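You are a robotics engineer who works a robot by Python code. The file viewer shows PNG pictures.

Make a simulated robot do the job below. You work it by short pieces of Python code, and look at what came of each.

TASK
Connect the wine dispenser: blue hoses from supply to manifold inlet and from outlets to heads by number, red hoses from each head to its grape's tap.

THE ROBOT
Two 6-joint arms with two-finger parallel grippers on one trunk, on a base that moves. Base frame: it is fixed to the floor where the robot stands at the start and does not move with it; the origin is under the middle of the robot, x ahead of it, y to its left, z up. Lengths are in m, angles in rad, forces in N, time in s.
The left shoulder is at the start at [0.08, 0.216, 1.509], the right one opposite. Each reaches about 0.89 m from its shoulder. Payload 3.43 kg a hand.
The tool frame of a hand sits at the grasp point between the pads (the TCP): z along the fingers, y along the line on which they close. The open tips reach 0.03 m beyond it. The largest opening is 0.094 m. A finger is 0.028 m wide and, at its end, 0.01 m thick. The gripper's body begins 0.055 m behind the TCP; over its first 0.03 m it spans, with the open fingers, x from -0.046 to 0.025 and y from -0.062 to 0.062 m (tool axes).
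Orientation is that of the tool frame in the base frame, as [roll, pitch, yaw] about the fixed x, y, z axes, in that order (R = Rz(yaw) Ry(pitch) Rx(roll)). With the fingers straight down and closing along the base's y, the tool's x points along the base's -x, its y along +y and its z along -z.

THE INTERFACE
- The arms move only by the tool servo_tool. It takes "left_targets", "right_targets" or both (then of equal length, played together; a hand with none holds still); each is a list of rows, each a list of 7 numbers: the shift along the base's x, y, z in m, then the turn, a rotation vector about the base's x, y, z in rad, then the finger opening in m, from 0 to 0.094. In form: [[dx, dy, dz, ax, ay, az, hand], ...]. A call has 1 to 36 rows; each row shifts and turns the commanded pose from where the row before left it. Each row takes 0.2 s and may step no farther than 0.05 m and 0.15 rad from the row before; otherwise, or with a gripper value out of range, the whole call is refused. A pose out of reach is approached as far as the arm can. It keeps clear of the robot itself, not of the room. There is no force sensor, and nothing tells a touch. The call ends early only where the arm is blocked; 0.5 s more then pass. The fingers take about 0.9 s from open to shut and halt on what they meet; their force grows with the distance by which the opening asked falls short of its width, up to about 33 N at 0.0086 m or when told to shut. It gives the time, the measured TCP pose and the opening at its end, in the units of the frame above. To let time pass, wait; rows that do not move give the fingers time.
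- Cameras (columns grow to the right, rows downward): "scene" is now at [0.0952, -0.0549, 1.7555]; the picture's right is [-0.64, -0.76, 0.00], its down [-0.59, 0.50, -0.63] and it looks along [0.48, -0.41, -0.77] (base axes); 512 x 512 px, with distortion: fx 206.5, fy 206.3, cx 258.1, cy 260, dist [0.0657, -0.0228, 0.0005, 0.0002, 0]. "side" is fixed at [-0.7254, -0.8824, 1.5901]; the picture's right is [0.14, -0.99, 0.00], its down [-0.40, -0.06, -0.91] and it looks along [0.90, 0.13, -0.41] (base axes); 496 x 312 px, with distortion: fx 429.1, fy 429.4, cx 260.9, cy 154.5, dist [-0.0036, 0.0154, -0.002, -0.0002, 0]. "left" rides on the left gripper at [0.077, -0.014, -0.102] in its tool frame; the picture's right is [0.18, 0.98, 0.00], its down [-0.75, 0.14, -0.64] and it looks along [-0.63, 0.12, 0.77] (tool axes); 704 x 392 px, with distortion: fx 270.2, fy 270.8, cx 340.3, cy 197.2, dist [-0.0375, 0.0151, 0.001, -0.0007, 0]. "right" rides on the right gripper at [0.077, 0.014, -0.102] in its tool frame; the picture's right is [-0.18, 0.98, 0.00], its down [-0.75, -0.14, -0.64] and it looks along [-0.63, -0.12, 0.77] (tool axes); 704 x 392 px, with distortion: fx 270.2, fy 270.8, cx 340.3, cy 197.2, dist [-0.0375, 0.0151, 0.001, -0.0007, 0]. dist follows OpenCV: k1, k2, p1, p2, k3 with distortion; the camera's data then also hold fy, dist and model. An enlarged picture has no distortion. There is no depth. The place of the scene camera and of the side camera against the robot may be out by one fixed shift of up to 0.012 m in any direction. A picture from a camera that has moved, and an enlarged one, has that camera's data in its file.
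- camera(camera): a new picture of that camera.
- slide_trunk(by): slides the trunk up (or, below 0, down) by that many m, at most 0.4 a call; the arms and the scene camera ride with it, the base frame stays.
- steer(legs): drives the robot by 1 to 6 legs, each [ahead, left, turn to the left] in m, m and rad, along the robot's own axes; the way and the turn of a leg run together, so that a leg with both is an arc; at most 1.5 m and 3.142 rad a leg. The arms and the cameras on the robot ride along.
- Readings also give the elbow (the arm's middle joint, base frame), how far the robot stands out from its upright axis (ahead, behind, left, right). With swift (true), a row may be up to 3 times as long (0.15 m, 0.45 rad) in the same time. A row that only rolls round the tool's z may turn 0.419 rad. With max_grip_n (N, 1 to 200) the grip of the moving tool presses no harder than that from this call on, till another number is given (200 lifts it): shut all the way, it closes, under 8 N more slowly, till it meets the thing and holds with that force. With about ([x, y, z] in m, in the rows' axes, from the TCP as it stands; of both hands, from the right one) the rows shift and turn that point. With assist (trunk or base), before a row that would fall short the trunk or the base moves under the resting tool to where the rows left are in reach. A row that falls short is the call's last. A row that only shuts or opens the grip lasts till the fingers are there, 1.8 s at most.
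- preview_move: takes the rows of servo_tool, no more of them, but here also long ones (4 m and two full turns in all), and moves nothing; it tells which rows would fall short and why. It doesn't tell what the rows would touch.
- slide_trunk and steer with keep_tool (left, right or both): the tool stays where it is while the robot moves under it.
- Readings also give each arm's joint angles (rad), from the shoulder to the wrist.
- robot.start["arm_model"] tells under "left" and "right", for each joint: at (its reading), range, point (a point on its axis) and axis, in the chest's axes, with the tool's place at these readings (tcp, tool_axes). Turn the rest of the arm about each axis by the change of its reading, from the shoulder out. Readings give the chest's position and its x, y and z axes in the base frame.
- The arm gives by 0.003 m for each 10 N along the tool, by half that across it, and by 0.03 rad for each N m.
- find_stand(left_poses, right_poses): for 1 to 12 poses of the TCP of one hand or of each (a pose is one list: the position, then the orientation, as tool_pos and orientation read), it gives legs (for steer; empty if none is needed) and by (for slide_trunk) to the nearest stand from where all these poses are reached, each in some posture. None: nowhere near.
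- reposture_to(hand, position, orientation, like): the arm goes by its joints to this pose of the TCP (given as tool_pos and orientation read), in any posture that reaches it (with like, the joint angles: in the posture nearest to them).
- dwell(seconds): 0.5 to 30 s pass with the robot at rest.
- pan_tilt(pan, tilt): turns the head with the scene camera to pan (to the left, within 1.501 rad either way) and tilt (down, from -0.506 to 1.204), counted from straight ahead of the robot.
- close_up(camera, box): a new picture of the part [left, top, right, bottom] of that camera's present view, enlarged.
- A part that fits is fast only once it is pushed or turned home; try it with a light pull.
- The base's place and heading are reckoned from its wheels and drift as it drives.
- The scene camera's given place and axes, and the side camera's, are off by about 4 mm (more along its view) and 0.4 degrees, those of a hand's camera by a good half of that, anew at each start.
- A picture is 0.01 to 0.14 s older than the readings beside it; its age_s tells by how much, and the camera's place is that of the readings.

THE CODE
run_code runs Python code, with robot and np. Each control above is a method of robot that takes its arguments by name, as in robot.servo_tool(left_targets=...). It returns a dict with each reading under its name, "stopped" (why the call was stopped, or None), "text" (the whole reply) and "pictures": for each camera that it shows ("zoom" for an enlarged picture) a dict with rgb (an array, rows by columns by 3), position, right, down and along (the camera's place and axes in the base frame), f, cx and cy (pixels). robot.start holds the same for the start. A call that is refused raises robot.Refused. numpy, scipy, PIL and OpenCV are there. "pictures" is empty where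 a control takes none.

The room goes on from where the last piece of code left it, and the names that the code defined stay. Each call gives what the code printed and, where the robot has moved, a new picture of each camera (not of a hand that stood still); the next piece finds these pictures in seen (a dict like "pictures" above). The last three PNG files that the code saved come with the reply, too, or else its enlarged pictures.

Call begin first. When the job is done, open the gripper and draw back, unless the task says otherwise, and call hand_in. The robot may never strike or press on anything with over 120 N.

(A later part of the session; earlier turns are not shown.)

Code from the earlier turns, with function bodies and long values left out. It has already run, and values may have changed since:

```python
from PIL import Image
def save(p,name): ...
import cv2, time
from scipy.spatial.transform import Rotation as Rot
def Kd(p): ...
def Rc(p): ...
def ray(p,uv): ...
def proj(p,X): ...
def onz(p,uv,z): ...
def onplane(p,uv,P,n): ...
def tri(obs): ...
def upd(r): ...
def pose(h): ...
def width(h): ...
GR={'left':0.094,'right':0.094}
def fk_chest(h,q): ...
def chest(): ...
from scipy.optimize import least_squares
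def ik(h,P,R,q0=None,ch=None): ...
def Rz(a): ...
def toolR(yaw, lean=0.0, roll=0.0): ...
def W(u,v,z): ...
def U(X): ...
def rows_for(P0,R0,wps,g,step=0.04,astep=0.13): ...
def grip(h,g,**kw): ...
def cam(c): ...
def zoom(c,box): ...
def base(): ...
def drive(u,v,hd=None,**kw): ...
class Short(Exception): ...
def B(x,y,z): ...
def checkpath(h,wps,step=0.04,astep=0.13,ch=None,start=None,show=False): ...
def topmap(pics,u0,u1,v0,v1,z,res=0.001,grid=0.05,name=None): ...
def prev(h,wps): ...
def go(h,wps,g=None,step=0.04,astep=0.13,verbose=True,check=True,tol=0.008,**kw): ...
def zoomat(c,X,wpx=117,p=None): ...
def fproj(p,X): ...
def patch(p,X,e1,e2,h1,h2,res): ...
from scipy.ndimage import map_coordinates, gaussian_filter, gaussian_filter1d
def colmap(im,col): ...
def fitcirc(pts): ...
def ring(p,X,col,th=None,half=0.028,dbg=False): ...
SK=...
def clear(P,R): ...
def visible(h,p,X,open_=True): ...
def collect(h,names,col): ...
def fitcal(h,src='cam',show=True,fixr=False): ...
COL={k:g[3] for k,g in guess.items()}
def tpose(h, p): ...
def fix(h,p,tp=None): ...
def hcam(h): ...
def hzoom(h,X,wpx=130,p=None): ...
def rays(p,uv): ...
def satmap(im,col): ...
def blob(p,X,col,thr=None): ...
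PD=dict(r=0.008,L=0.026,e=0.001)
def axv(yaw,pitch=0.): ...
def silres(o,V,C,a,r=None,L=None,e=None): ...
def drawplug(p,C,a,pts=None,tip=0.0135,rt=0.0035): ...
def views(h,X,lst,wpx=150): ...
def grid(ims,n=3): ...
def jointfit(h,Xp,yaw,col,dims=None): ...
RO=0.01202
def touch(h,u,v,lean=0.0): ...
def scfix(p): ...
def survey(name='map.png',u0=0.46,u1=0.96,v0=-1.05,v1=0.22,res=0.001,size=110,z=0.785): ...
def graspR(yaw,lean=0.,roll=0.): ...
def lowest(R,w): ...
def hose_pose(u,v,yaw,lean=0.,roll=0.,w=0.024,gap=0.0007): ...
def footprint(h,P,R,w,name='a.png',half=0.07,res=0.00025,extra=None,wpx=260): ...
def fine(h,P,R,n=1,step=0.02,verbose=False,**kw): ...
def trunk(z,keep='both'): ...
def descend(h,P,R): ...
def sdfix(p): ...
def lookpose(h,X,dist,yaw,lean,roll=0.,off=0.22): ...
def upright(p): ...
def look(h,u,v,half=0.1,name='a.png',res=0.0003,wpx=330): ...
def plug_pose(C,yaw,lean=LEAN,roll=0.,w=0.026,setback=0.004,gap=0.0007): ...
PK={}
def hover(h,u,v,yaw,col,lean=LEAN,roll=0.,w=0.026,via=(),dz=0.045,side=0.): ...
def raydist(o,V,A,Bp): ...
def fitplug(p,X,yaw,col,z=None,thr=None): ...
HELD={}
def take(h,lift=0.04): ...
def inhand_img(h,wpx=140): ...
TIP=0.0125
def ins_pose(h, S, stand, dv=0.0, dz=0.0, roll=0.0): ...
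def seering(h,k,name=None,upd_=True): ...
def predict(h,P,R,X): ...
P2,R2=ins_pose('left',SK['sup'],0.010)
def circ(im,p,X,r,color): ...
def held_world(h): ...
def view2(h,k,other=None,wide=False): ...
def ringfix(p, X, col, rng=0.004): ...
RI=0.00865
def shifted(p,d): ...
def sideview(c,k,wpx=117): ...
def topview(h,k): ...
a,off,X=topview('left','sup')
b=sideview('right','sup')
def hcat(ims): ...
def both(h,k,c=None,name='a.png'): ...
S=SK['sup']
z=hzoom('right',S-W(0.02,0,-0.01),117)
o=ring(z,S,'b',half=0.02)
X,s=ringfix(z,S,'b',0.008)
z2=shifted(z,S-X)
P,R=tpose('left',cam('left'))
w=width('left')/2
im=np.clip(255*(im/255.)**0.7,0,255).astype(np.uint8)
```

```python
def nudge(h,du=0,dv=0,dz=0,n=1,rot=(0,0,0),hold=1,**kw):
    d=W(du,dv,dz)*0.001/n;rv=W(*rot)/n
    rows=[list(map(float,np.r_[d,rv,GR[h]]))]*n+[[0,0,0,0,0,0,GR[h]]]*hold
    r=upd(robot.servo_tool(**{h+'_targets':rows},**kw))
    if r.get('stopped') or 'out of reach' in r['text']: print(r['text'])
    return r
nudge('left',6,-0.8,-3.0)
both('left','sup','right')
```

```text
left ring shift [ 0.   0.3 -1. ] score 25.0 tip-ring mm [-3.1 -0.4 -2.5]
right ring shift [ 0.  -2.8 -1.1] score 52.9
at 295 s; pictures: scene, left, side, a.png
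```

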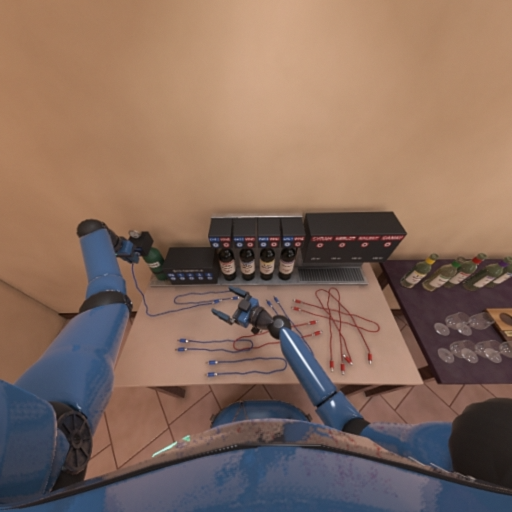

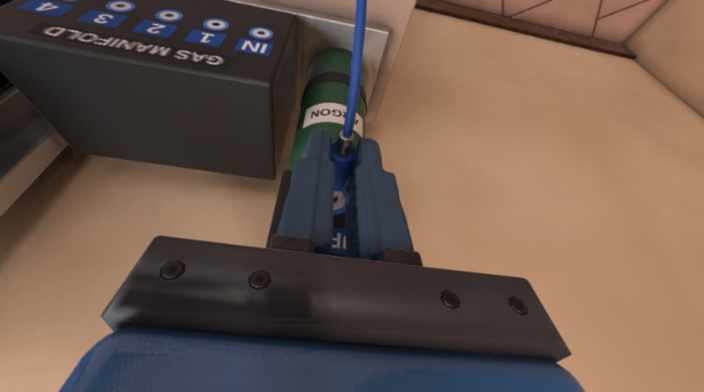

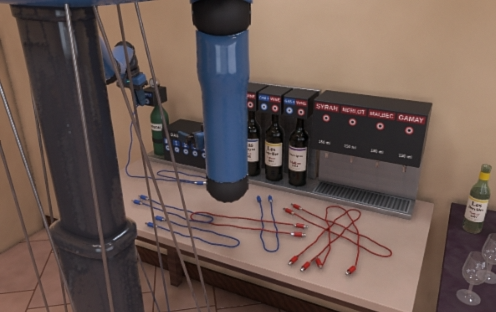

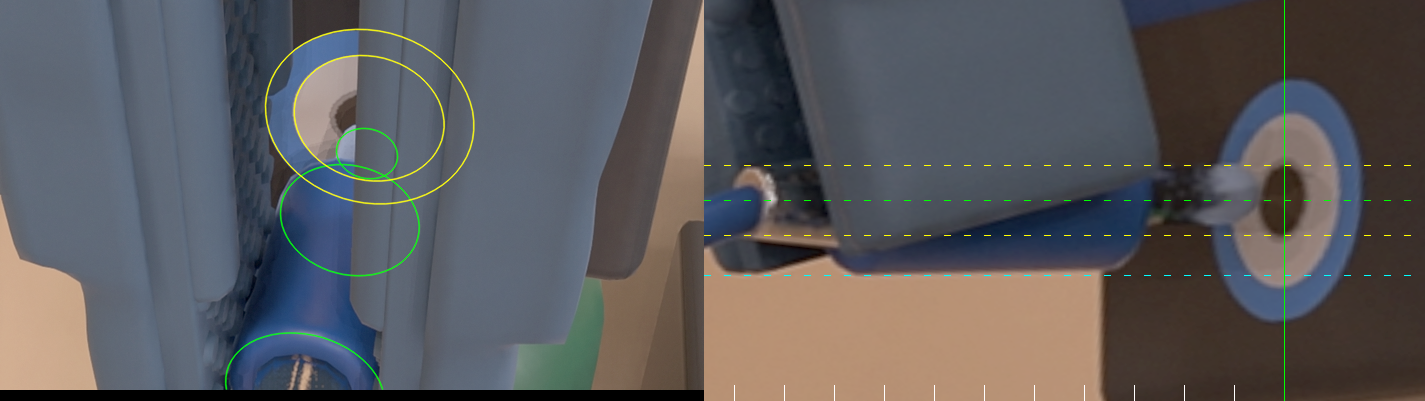

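```python
nudge('left',1.5,0.3,-0.6)
Pa=tpose('left',cam('left'))[0]
nudge('left',7,0,0,n=3)
Pb=tpose('left',cam('left'))[0];print(U(Pb-Pa)*1000)
both('left','sup','right')
```

```text
[7.7603 1.5797 0.2531]
left ring shift [0.  0.6 0.2] score 20.7 tip-ring mm [ 5.   0.6 -3.8]
right ring shift [ 0.  -2.8 -0.9] score 49.5
at 297 s; pictures: scene, left, side, a.png
```

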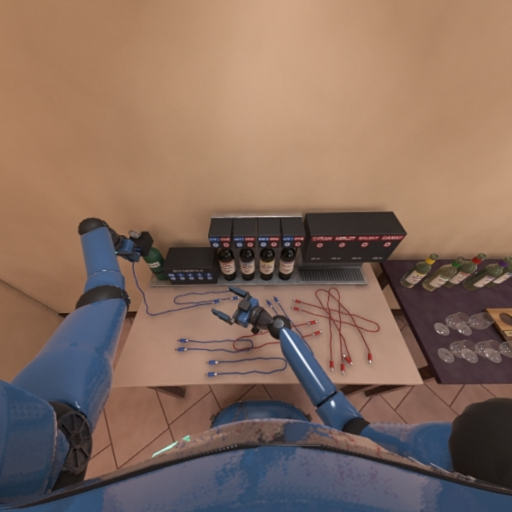

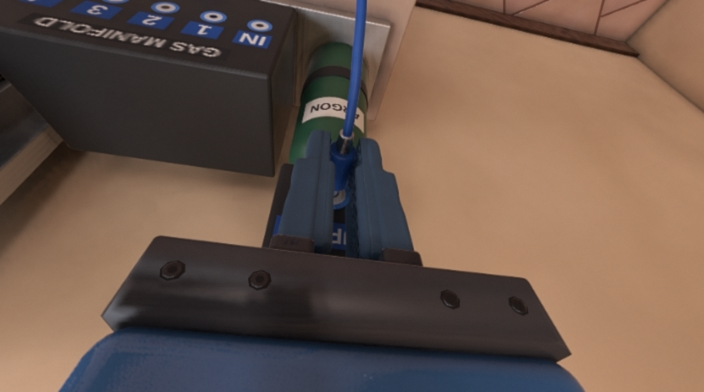

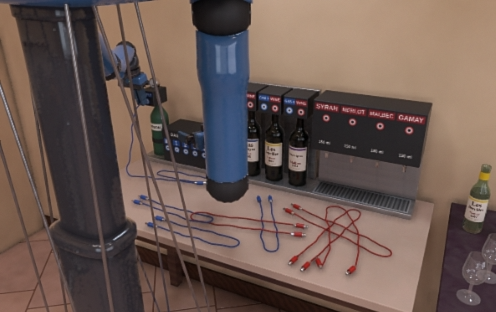

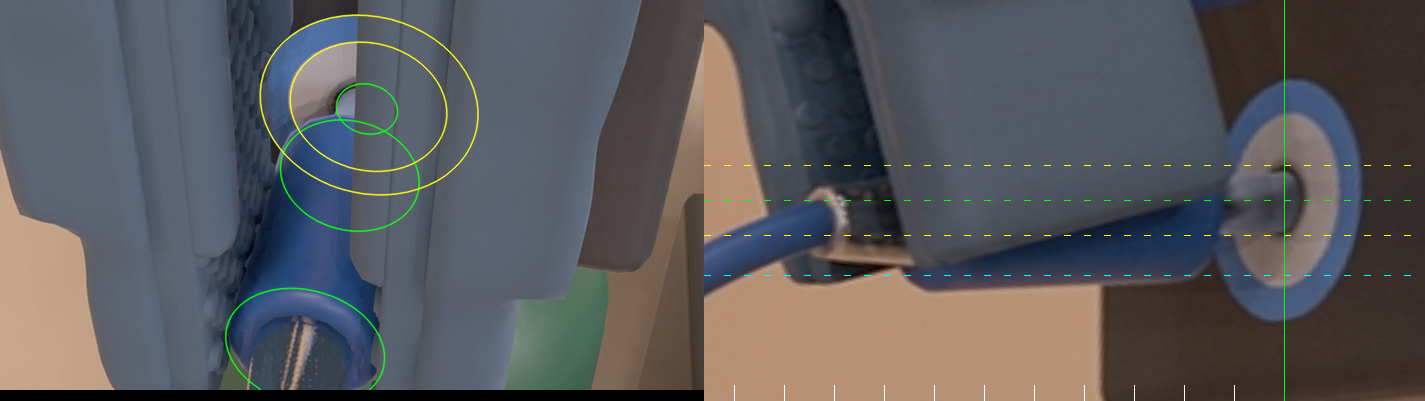

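```python
ims=[]
for du,dz in((4,0.8),(4,0),(3,0)):
    nudge('left',du,0,dz,n=2)
    Pb=tpose('left',cam('left'))[0];print(U(Pb-Pa)*1000)
    a,off,X=topview('left','sup');ims.append(hcat([a,sideview('right','sup')]))
Image.fromarray(np.vstack(ims)).save('a.png')
```

```text
[ 9.299   1.2233 -0.1527]
left ring shift [ 0.   0.7 -1.3] score 20.0 tip-ring mm [ 6.6  0.1 -2.8]
right ring shift [-0.  -2.3 -0.8] score 41.7
[11.6531  0.3484  0.1723]
left ring shift [-0.  -0.4 -0.6] score 19.4 tip-ring mm [ 8.8  0.3 -3.3]
right ring shift [-0.  -1.8 -1.2] score 37.1
[13.167   1.3398  0.673 ]
left ring shift [0.  0.6 0.3] score 18.9 tip-ring mm [10.3  0.4 -3.8]
right ring shift [-0.  -2.2 -1.2] score 33.6
at 299 s; pictures: scene, left, side, a.png
```

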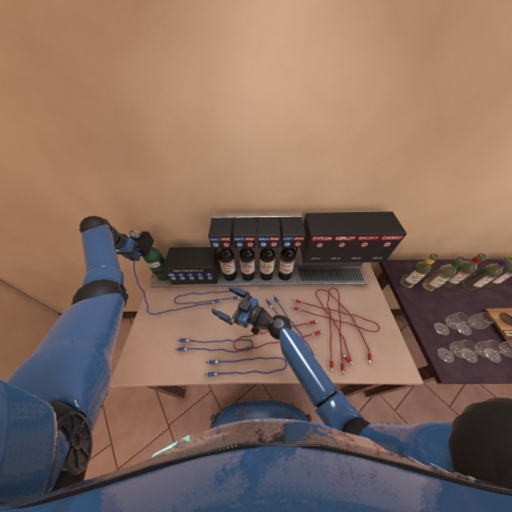

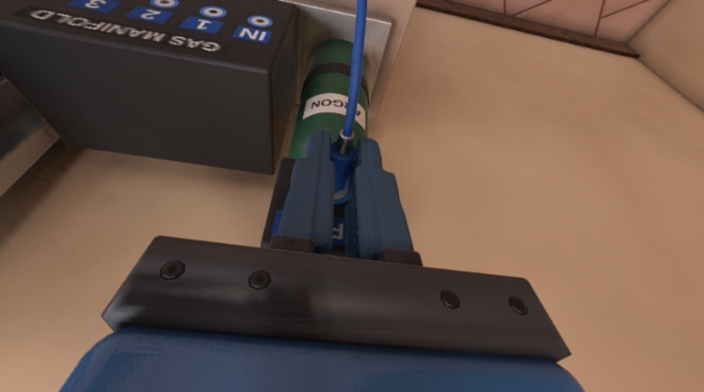

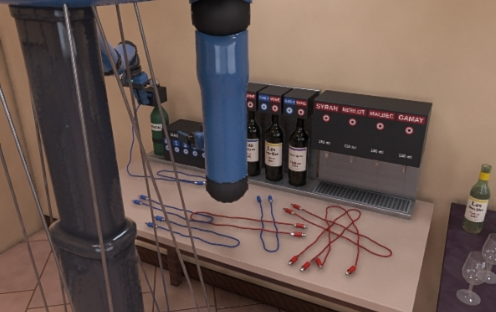

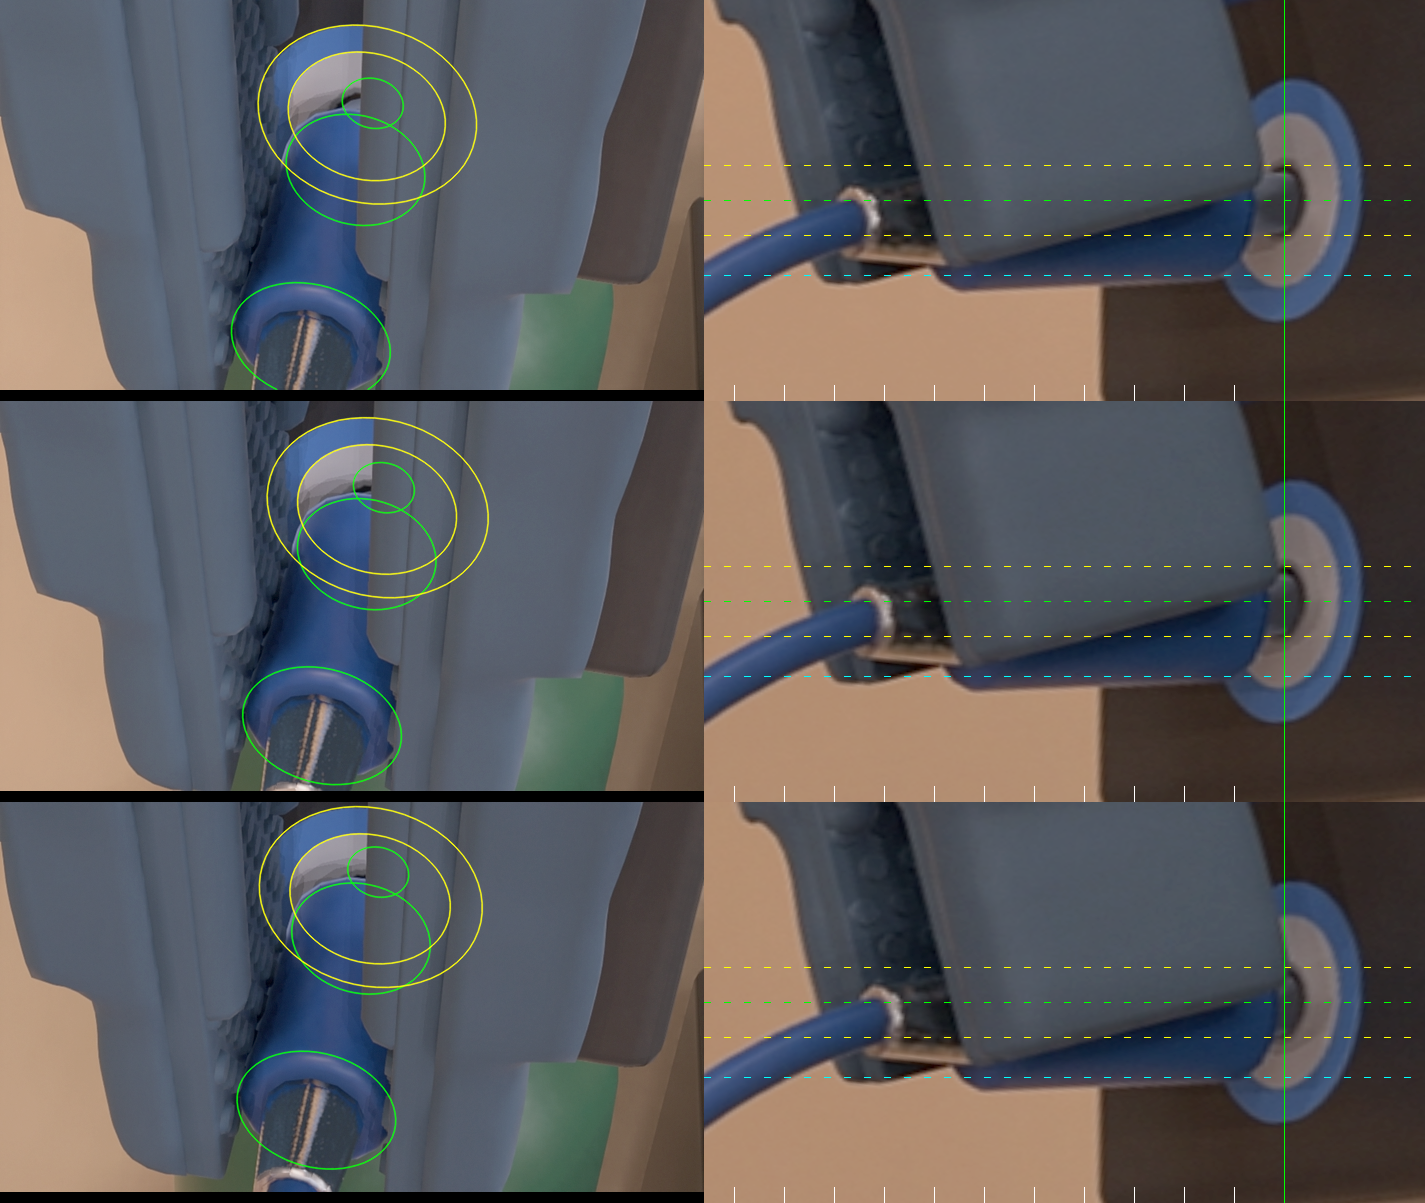

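```python
ims=[]
for du,dz in((2,0.5),(2,0),(2,0)):
    nudge('left',du,0,dz,n=1,hold=2)
    Pb,Rb=tpose('left',cam('left'));print(U(Pb-Pa)*1000,U(Rot.from_matrix(Rb@R2.T).as_rotvec()),width('left'))
    a,off,X=topview('left','sup');ims.append(hcat([a,sideview('right','sup')]))
Image.fromarray(np.vstack(ims)).save('a.png')
```

```text
[13.3724  0.7568  0.8583] [-0.0032  0.0115 -0.0012] 0.0135
left ring shift [ 0.   0.1 -0.3] score 18.8 tip-ring mm [10.4  0.2 -3.2]
right ring shift [ 0.  -3.9 -2.2] score 31.7
[16.5587  1.3004  0.6227] [-0.0035  0.0102 -0.0009] 0.0135
left ring shift [ 0.   0.6 -0.3] score 17.8 tip-ring mm [13.6  0.3 -3.3]
right ring shift [ 0.  -3.1 -1.4] score 23.1
[16.138   0.8323  0.8594] [-0.003   0.0115 -0.0009] 0.0135
left ring shift [ 0.   0.2 -1.2] score 16.7 tip-ring mm [13.1  0.2 -2.2]
right ring shift [ 0.  -3.  -1.5] score 22.3
at 301 s; pictures: scene, left, side, a.png
```

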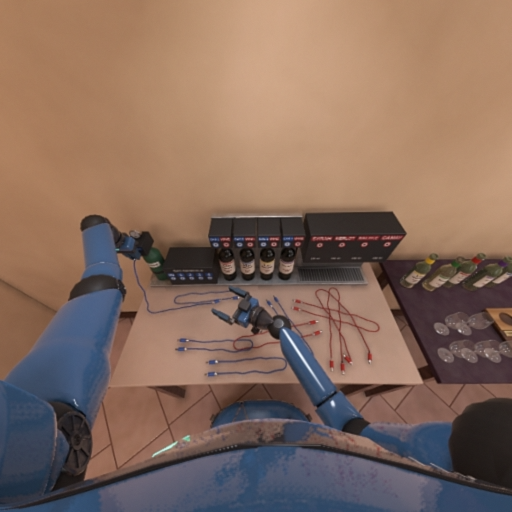

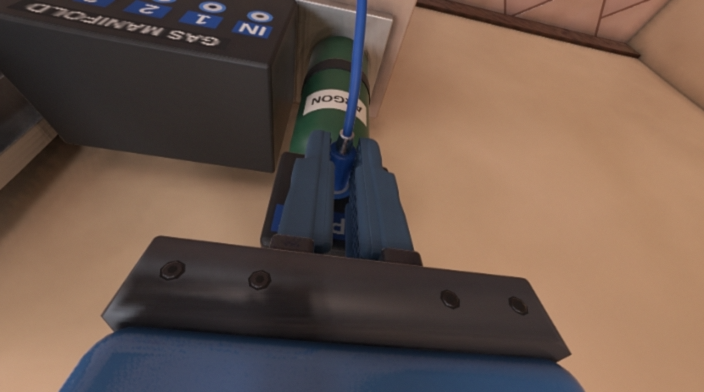

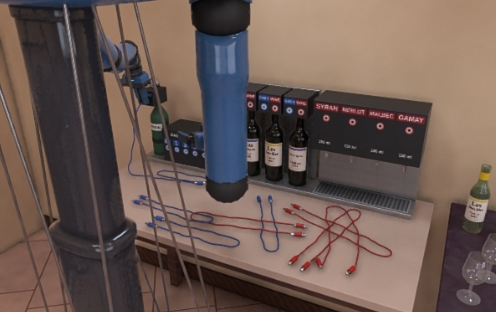

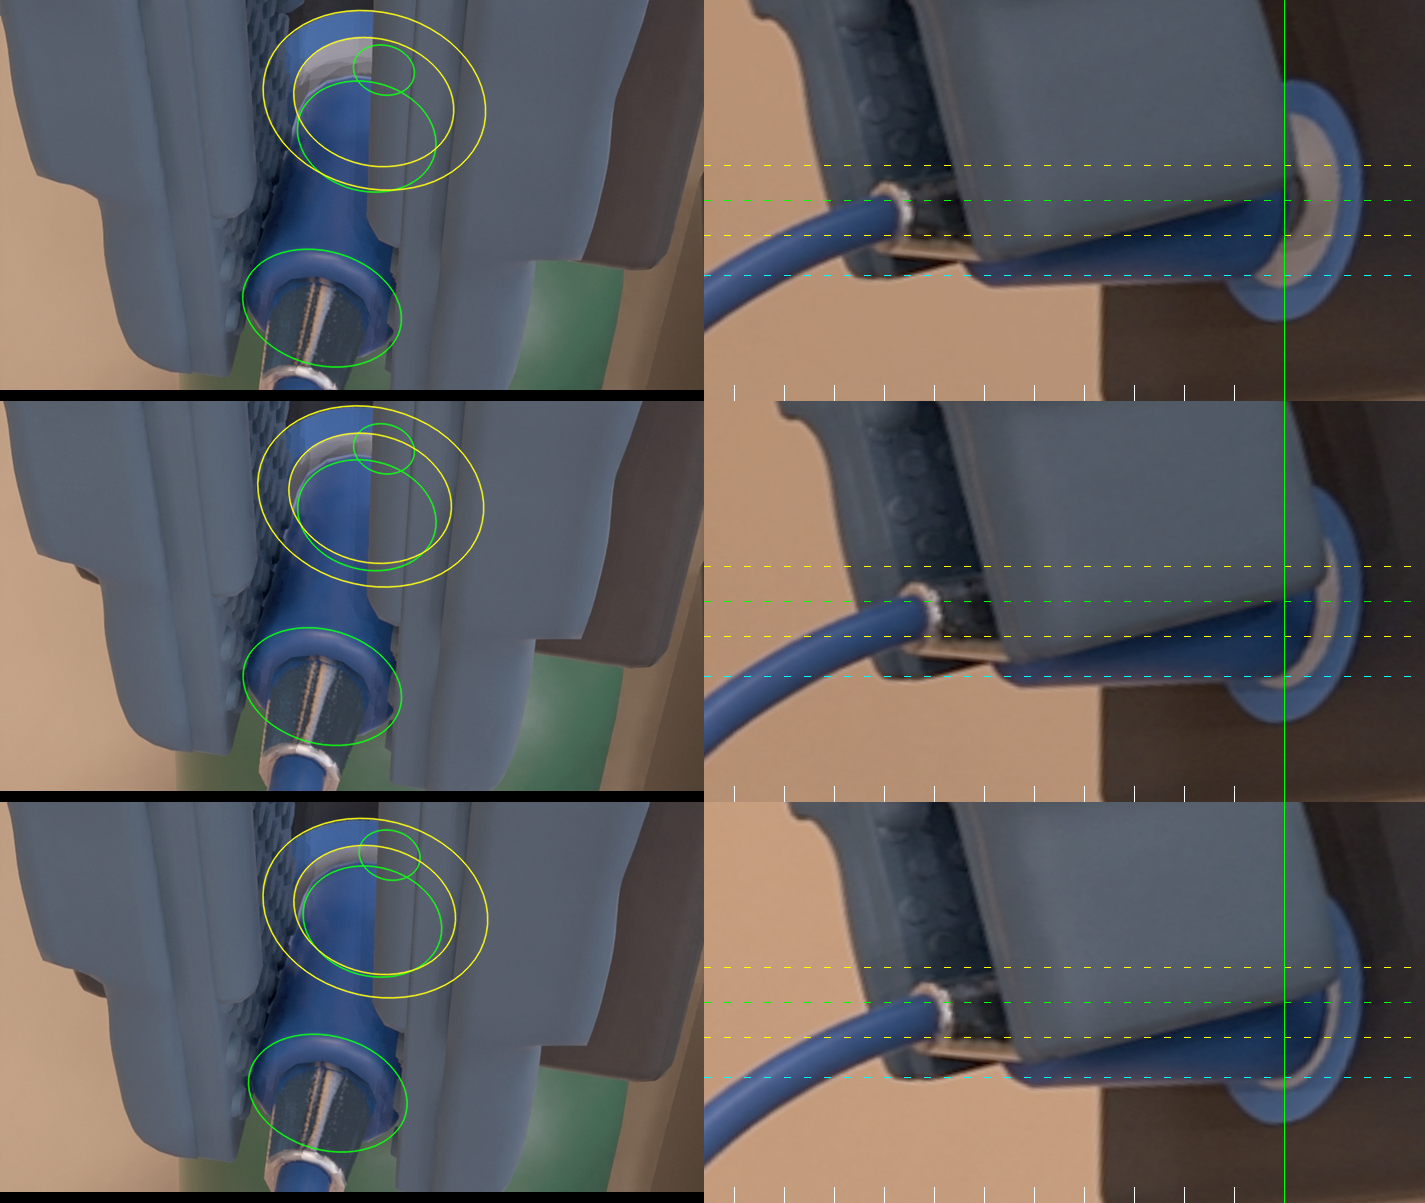

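```python
ims=[]
for du in(1.5,-9,-3.5):
    nudge('left',du,0,0,n=2,hold=2)
    Pb,Rb=tpose('left',cam('left'));print(U(Pb-Pa)*1000,U(Rot.from_matrix(Rb@R2.T).as_rotvec()),width('left'))
    a,off,X=topview('left','sup');ims.append(hcat([a,sideview('right','sup')]))
Image.fromarray(np.vstack(ims)).save('a.png')
```

```text
[16.7096  0.7927  1.0644] [-0.004   0.0143 -0.0011] 0.0135
left ring shift [ 0.   0.1 -0.8] score 17.0 tip-ring mm [13.6  0.2 -2.6]
right ring shift [ 0.  -3.  -1.2] score 20.8
[16.4873  0.6316  1.2934] [-0.0006 -0.0017 -0.0014] 0.0135
left ring shift [ 0.   0.  -0.2] score 16.4 tip-ring mm [13.8  0.2 -2.3]
right ring shift [-0.  -4.7 -1.8] score 22.0
[15.8438  0.7374  0.5952] [-0.0019 -0.0107 -0.0014] 0.0135
left ring shift [-0.   0.2 -1. ] score 16.5 tip-ring mm [13.4  0.2 -1.8]
right ring shift [ 0.  -3.4 -1.1] score 22.7
at 304 s; pictures: scene, right, side, a.png
```

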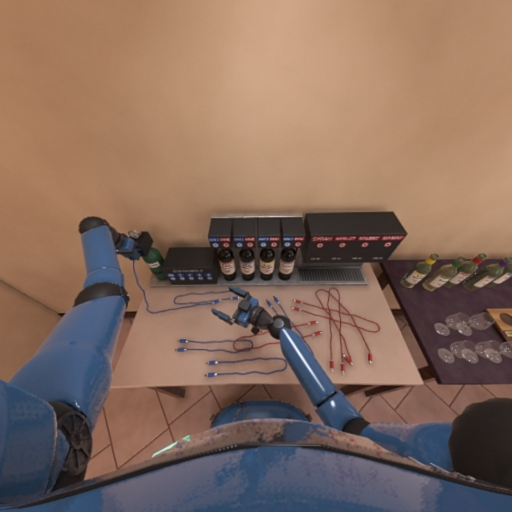

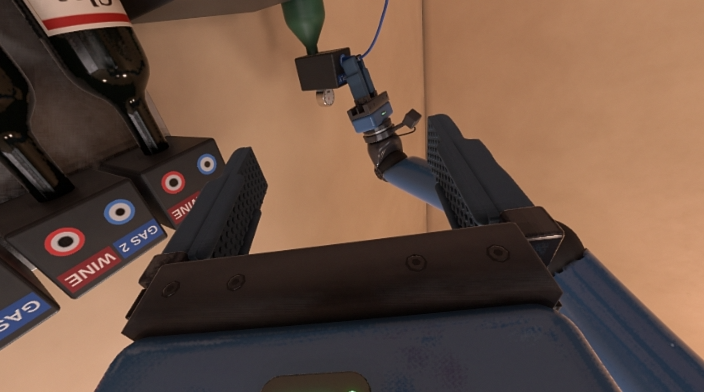

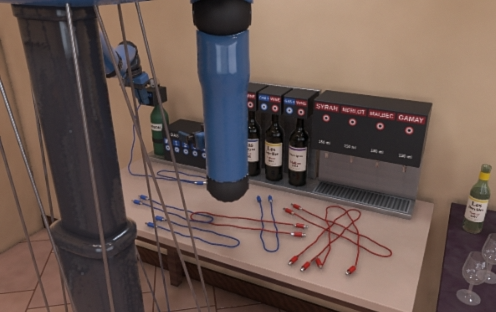

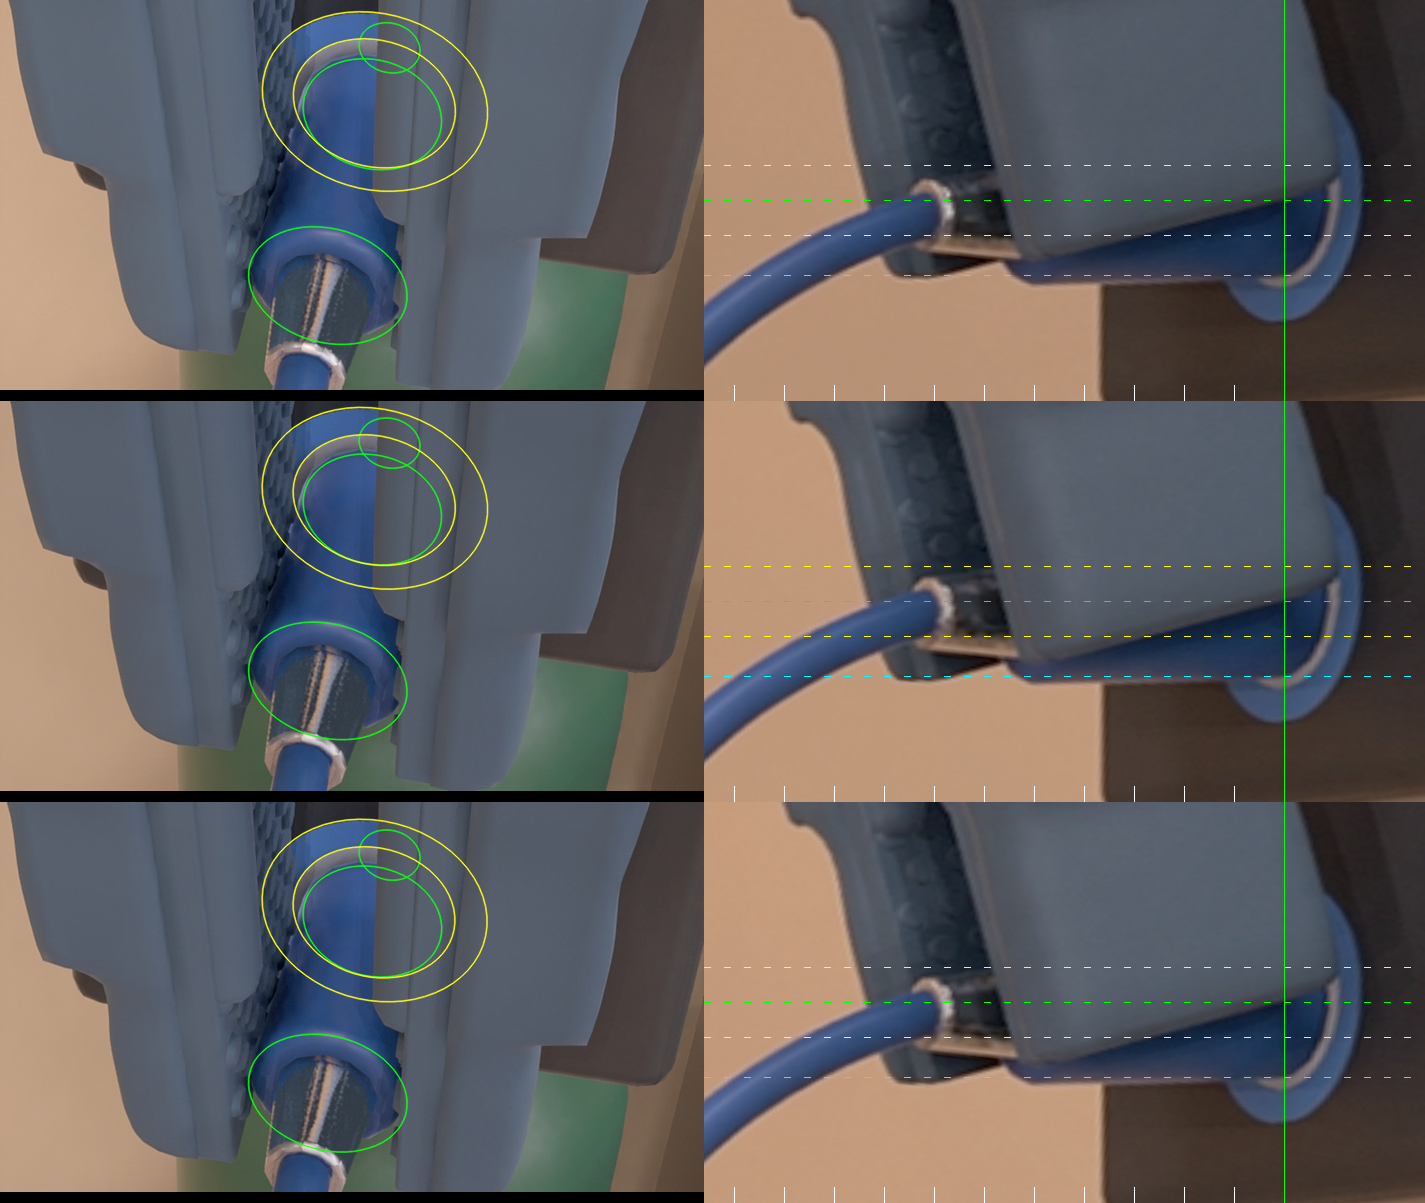

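```python
nudge('left',2.5,0,0)
def release(h,k,w=0.026):
    grip(h,w)
    P,R=pose(h)
    go(h,[(P+W(-0.008,0,0.025),R,0.012),(P+W(-0.035,0,0.06),R)],step=0.02,verbose=False)
release('left','sup')
b=sideview('right','sup');Image.fromarray(b).save('a.png')
go('left',[(W(0.74,0.16,1.14),graspR(0,0.5)),(W(0.62,0.2,1.08),graspR(0,0.5))])
go('right',[(W(0.66,-0.55,1.08),graspR(0.9,1.2))])
m,_=survey(v0=-0.6)
```

```text
right ring shift [ 0.  -4.  -0.9] score 43.1
left at [0.6185 0.1983 1.0802] err [-1.5 -1.7  0.2] ang [ 0.002 -0.002 -0.002] w 0.0264 q [1.061, 0.26, 0.0, 1.726, 0.433, -1.709, -0.939]
right at [ 0.6608 -0.5511  1.0805] err [ 0.8 -1.1  0.5] ang [ 0.002 -0.003  0.   ] w 0.0938 q [0.358, -0.293, 0.0, 1.995, 1.155, -1.335, -1.332]
at 311 s; pictures: scene, right, left, side, a.png, map.png
```

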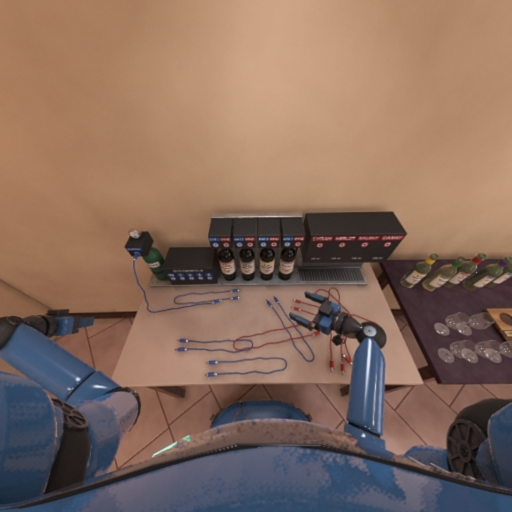

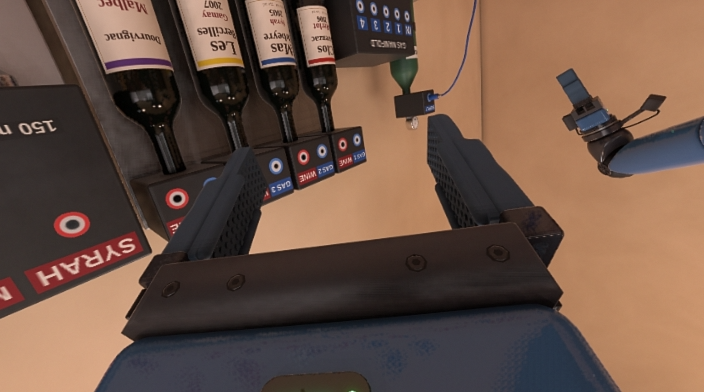

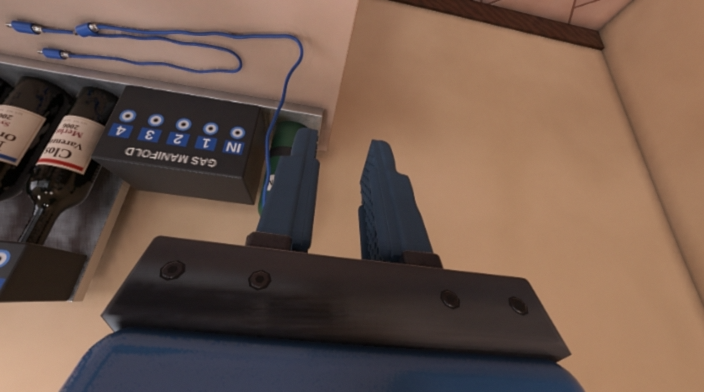

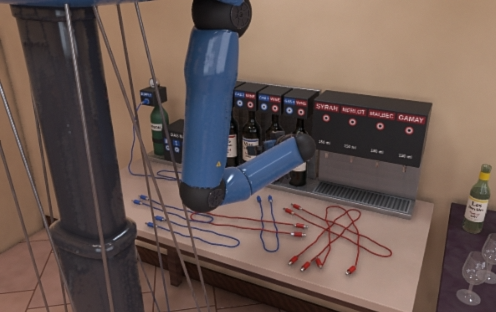

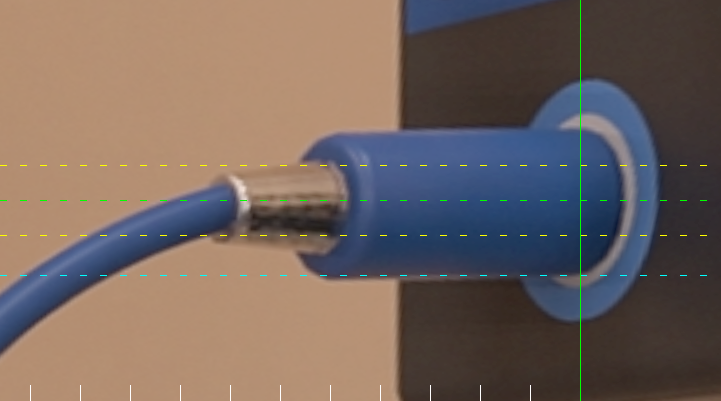

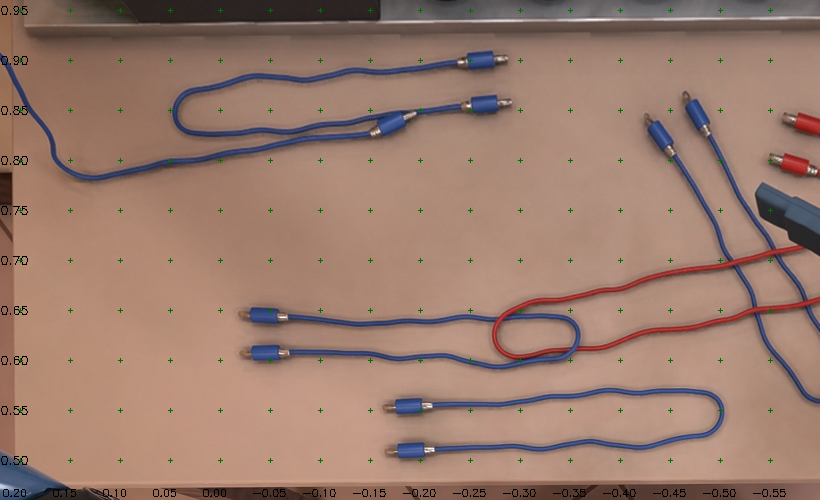

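```python
trunk(1.44,keep=None)
Pg,Rg=hose_pose(0.801,0.028,1.70,w=0.018)
go('left',[(W(0.68,0.08,0.95),graspR(0.8,0.2)),(Pg+[0,0,0.05],Rg)],g=0.018)
footprint('left',Pg,Rg,0.018,name='b.png');
```

```text
chest 1.4406 [0.6203 0.1985 1.0125] [ 0.6617 -0.5512  1.014 ]
left at [0.7996 0.028  0.8617] err [-1.4 -0.   1. ] ang [ 0.001 -0.003 -0.   ] w 0.0177 q [0.403, 0.572, 0.0, 0.829, 0.0, -1.4, 1.3]
at 316 s; pictures: scene, right, left, side, b.png
```

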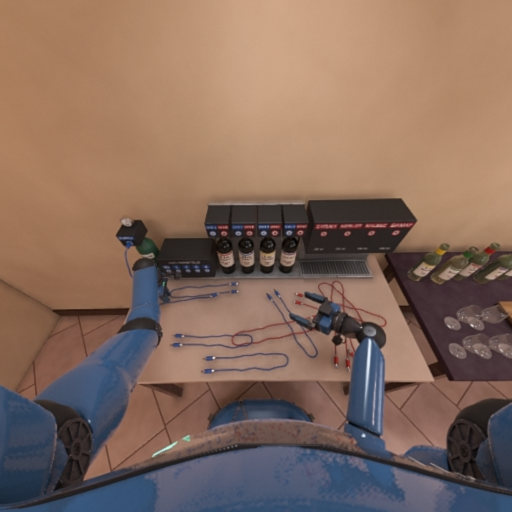

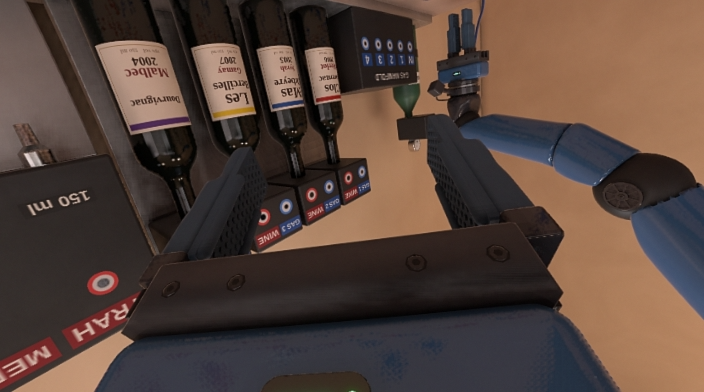

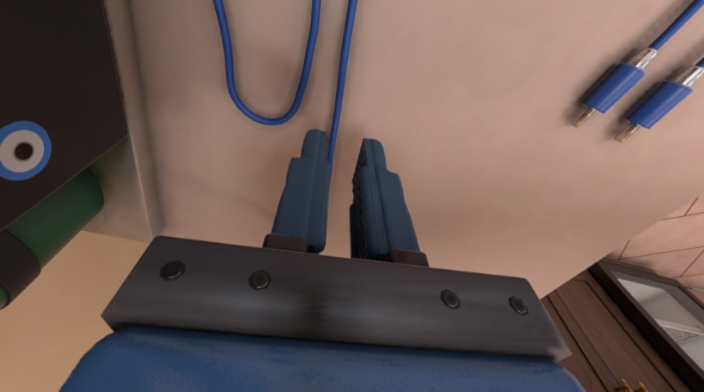

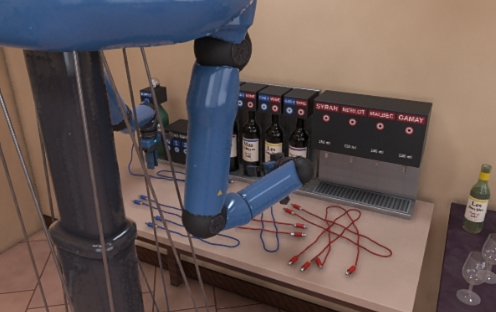

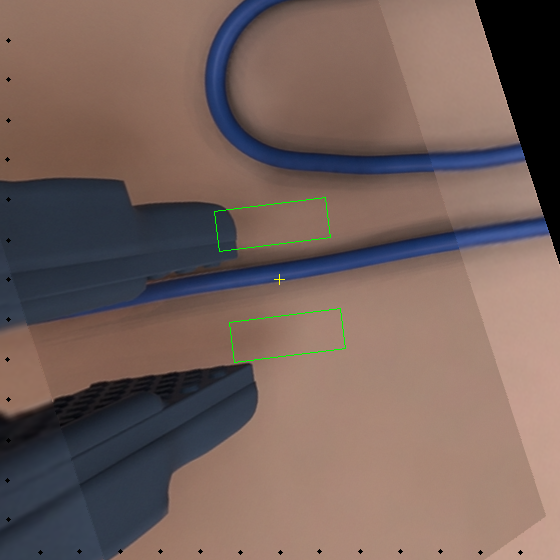

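```python
descend('left',Pg,Rg)
grip('left',0.0,max_grip_n=15);print(width('left'))
go('left',[(Pg+W(0,0,0.012),Rg),(Pg+W(-0.075,0.035,0.012),graspR(1.45)),(Pg+W(-0.075,0.035,0.003),graspR(1.45))],step=0.01)
grip('left',0.02)
go('left',[(Pg+W(-0.075,0.03,0.07),graspR(1.45)),(W(0.70,-0.05,0.89),graspR(0.0,0.1))])
look('left',0.75,-0.08,0.1)
```

```text
fine err [0.3 1.2 1.1] [-0.001  0.001  0.001]
0.0039
left at [0.7247 0.0627 0.8161] err [-1.3 -0.3  2.4] ang [0.002 0.002 0.001] w 0.0044 q [0.531, 0.414, 0.0, 0.944, -0.002, -1.358, 0.925]
left at [ 0.6993 -0.0488  0.8883] err [-0.7  1.2 -1.7] ang [-0.001 -0.007 -0.001] w 0.0202 q [0.342, 0.099, 0.0, 1.613, 0.035, -1.613, -0.339]
at 326 s; pictures: scene, left, side, a.png
```

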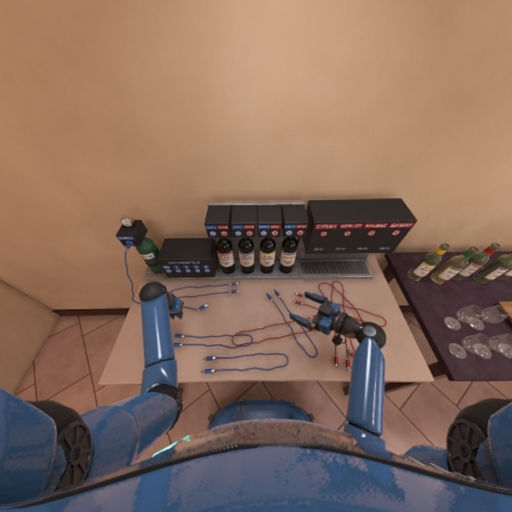

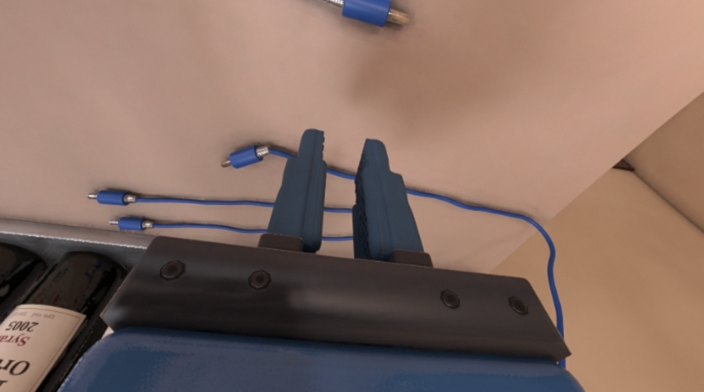

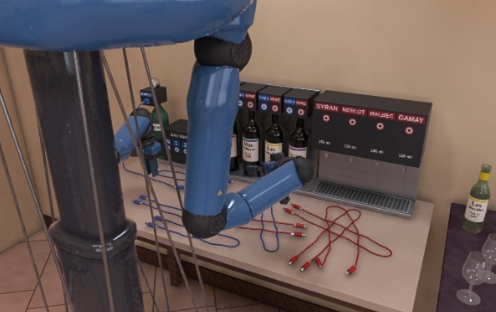

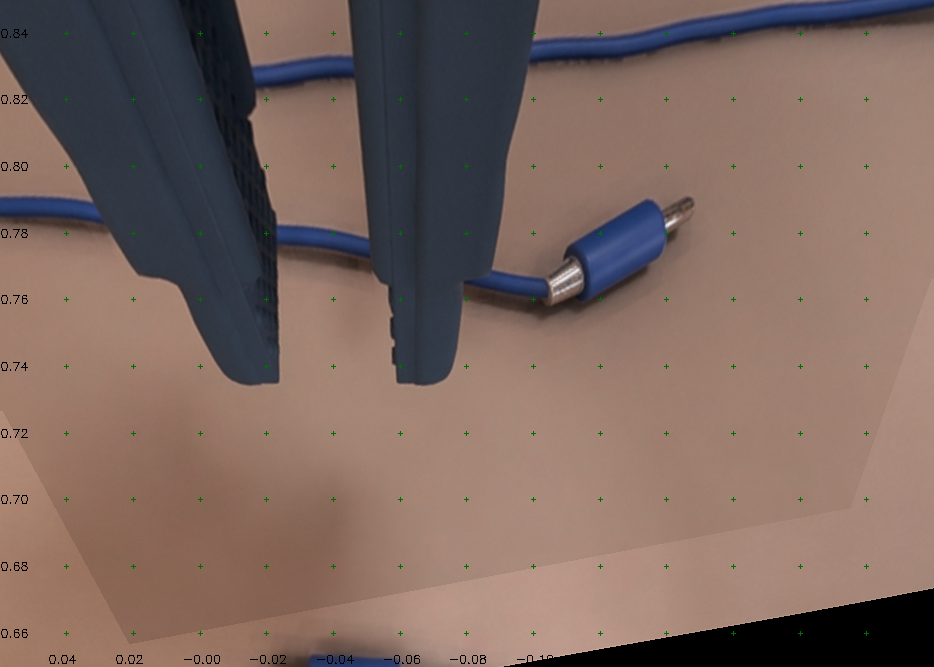

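```python
trunk(1.38)
hover('left',0.774,-0.124,-1.0,'b')
```

```text
chest 1.3822 [ 0.6991 -0.0487  0.8888] [ 0.6601 -0.5497  1.0139]
plug [ 0.7734 -0.1243  0.7875] -1.03 med 0.065 reach None
at 330 s; pictures: scene, left, side, a.png
```

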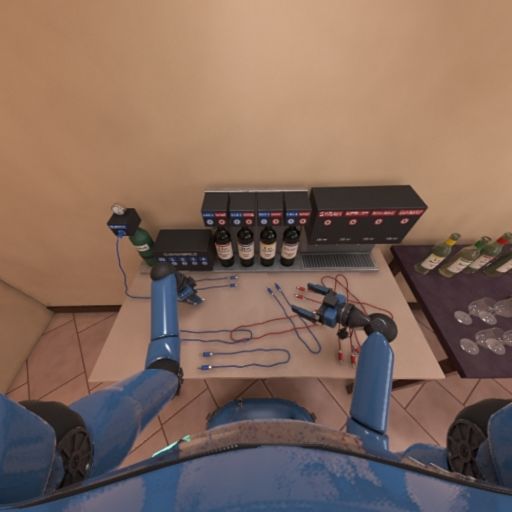

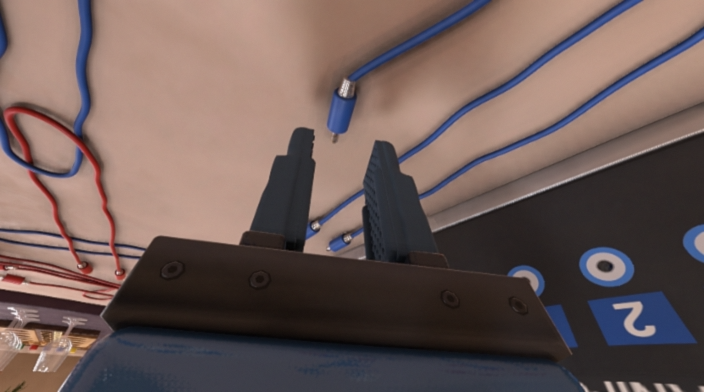

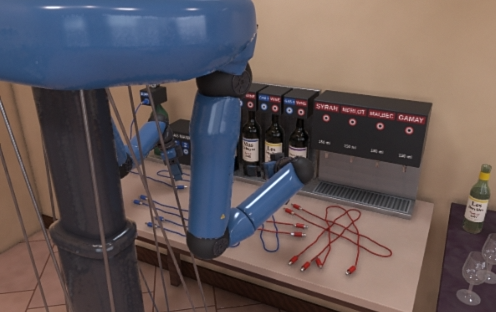

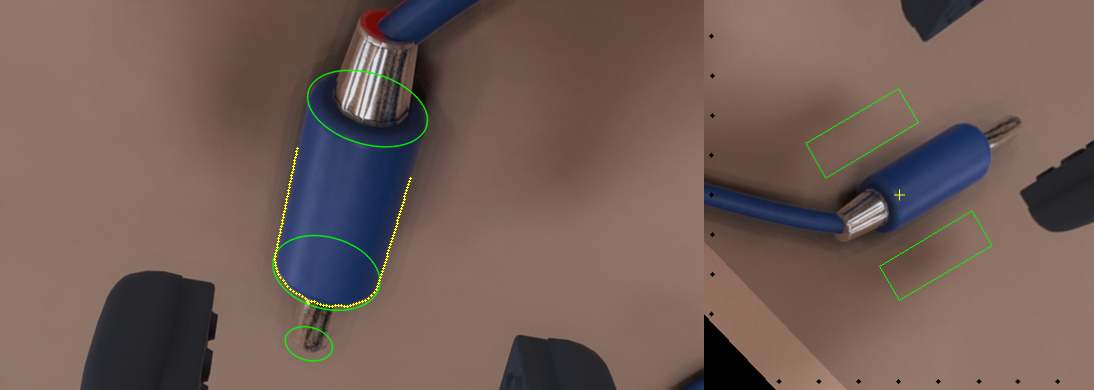

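```python
def refine_held(h,draw=True):
    k=HELD[h];p=hcam(h);P,R=p['tp'];C=P+R@k['c'];a=R@k['a'];z=hzoom(h,C+0.002*a,140,p)
    y=R[:,1]*(1 if h=='left' else -1);up=np.cross(a,R[:,1]);up*=np.sign(up@-R[:,2])
    ph=np.radians(np.linspace(8,66,24))[:,None];F=C+a*(PD['L']/2-0.0004)
    pts=fproj(z,F+0.0072*(np.cos(ph)*up+np.sin(ph)*y));cen=fproj(z,F)
    tg=np.gradient(pts,axis=0);nr=np.c_[tg[:,1],-tg[:,0]];nr/=np.linalg.norm(nr,axis=1)[:,None];nr*=np.sign(((pts-cen)*nr).sum(1))[:,None]
    ts=np.arange(-22,22.1,.5);Q=pts[:,None]+ts[None,:,None]*nr[:,None]
    s=satmap(z['rgb'],k['col']);prof=map_coordinates(s,[Q[...,1],Q[...,0]],order=1)
    g=-gaussian_filter1d(prof,2.5,axis=1,order=1);E=pts+ts[g.argmax(1)][:,None]*nr
    V=rays(z,E);o=z['position'];d=(F-o)/np.linalg.norm(F-o);n=np.cross(d,R[:,1]);n/=np.linalg.norm(n);n*=np.sign(n@up)
    def f(x): return np.r_[silres(o,V,C+x[0]*R[:,1]+x[1]*n,a)*1000,x[0]*100]
    s_=least_squares(f,[0,0],loss='soft_l1',f_scale=0.15,x_scale=[.001,.001]);x=s_.x
    # a shift seen across the line of sight is taken as height in the grip
    dC=x[0]*R[:,1]+x[1]/(n@up)*up
    k['c']=k['c']+R.T@dC;print('held shift y,up mm',(x[0]*1000).round(2),(x[1]/(n@up)*1000).round(2),'res',np.median(np.abs(s_.fun)).round(2))
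    return drawplug(z,C+dC,a,E,tip=TIP,rt=0.003 if k['col']=='b' else 0.004)
def take(h,lift=0.04):
    k=PK[h];P,R=k['P'],k['R']
    t=prev(h,[(P,R)])
    if t: raise Short(t)
    GR[h]=k['w'];fine(h,P+[0,0,0.025],R);fine(h,P+[0,0,0.008],R);P1,R1=fine(h,P,R)
    if abs(P1[2]-P[2])>0.0008: P1,R1=fine(h,P,R)
    print('grasp err',(U(P1-P)*1000).round(1))
    grip(h,0.0,max_grip_n=200)
    P2,R2=tpose(h,cam(h));Pm=0.5*(P1+P2);Rm=Rot.from_matrix([R1,R2]).mean().as_matrix()
    c=Rm.T@(k['C']-Pm);a=Rm.T@axv(k['yaw']);c[1]=0;a[1]=0;a/=np.linalg.norm(a)
    HELD[h]=dict(c=c,a=a,col=k['col'],c0=c.copy(),a0=a.copy());print('width',width(h),'c',c,'lean',np.arctan2(a[2],-a[0]).round(3))
    if not 0.011<width(h)<0.016: raise Short('odd width')
    im=refine_held(h)
    go(h,[(P+[0,0,lift],R)],step=0.015,verbose=False)
    Image.fromarray(hcat([im,inhand_img(h)])).save('b.png')
take('left')
P1,R1=ins_pose('left',SK['IN'],0.035,-0.08,0.06)
go('left',[(W(0.79,-0.09,0.92),graspR(-0.5,0.26)),(P1,R1)],step=0.02,astep=0.1)
o1=seering('left','IN')
```

```text
grasp err [-1.5  1.5  1. ]
width 0.0135 c [-0.0069  0.      0.0293] lean 0.261
held shift y,up mm -0.19 -0.55 res 0.04
left at [ 0.8531 -0.0355  0.9516] err [ 0.6  0.2 -1.6] ang [-0.003  0.003  0.001] w 0.0135 q [0.291, 0.482, 0.0, 1.433, 0.075, -1.665, -0.271]
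left IN [0.9274 0.0439 0.8661] d [ 0.1 -0.2 -0. ] n 120
at 337 s; pictures: scene, left, side, b.png
```

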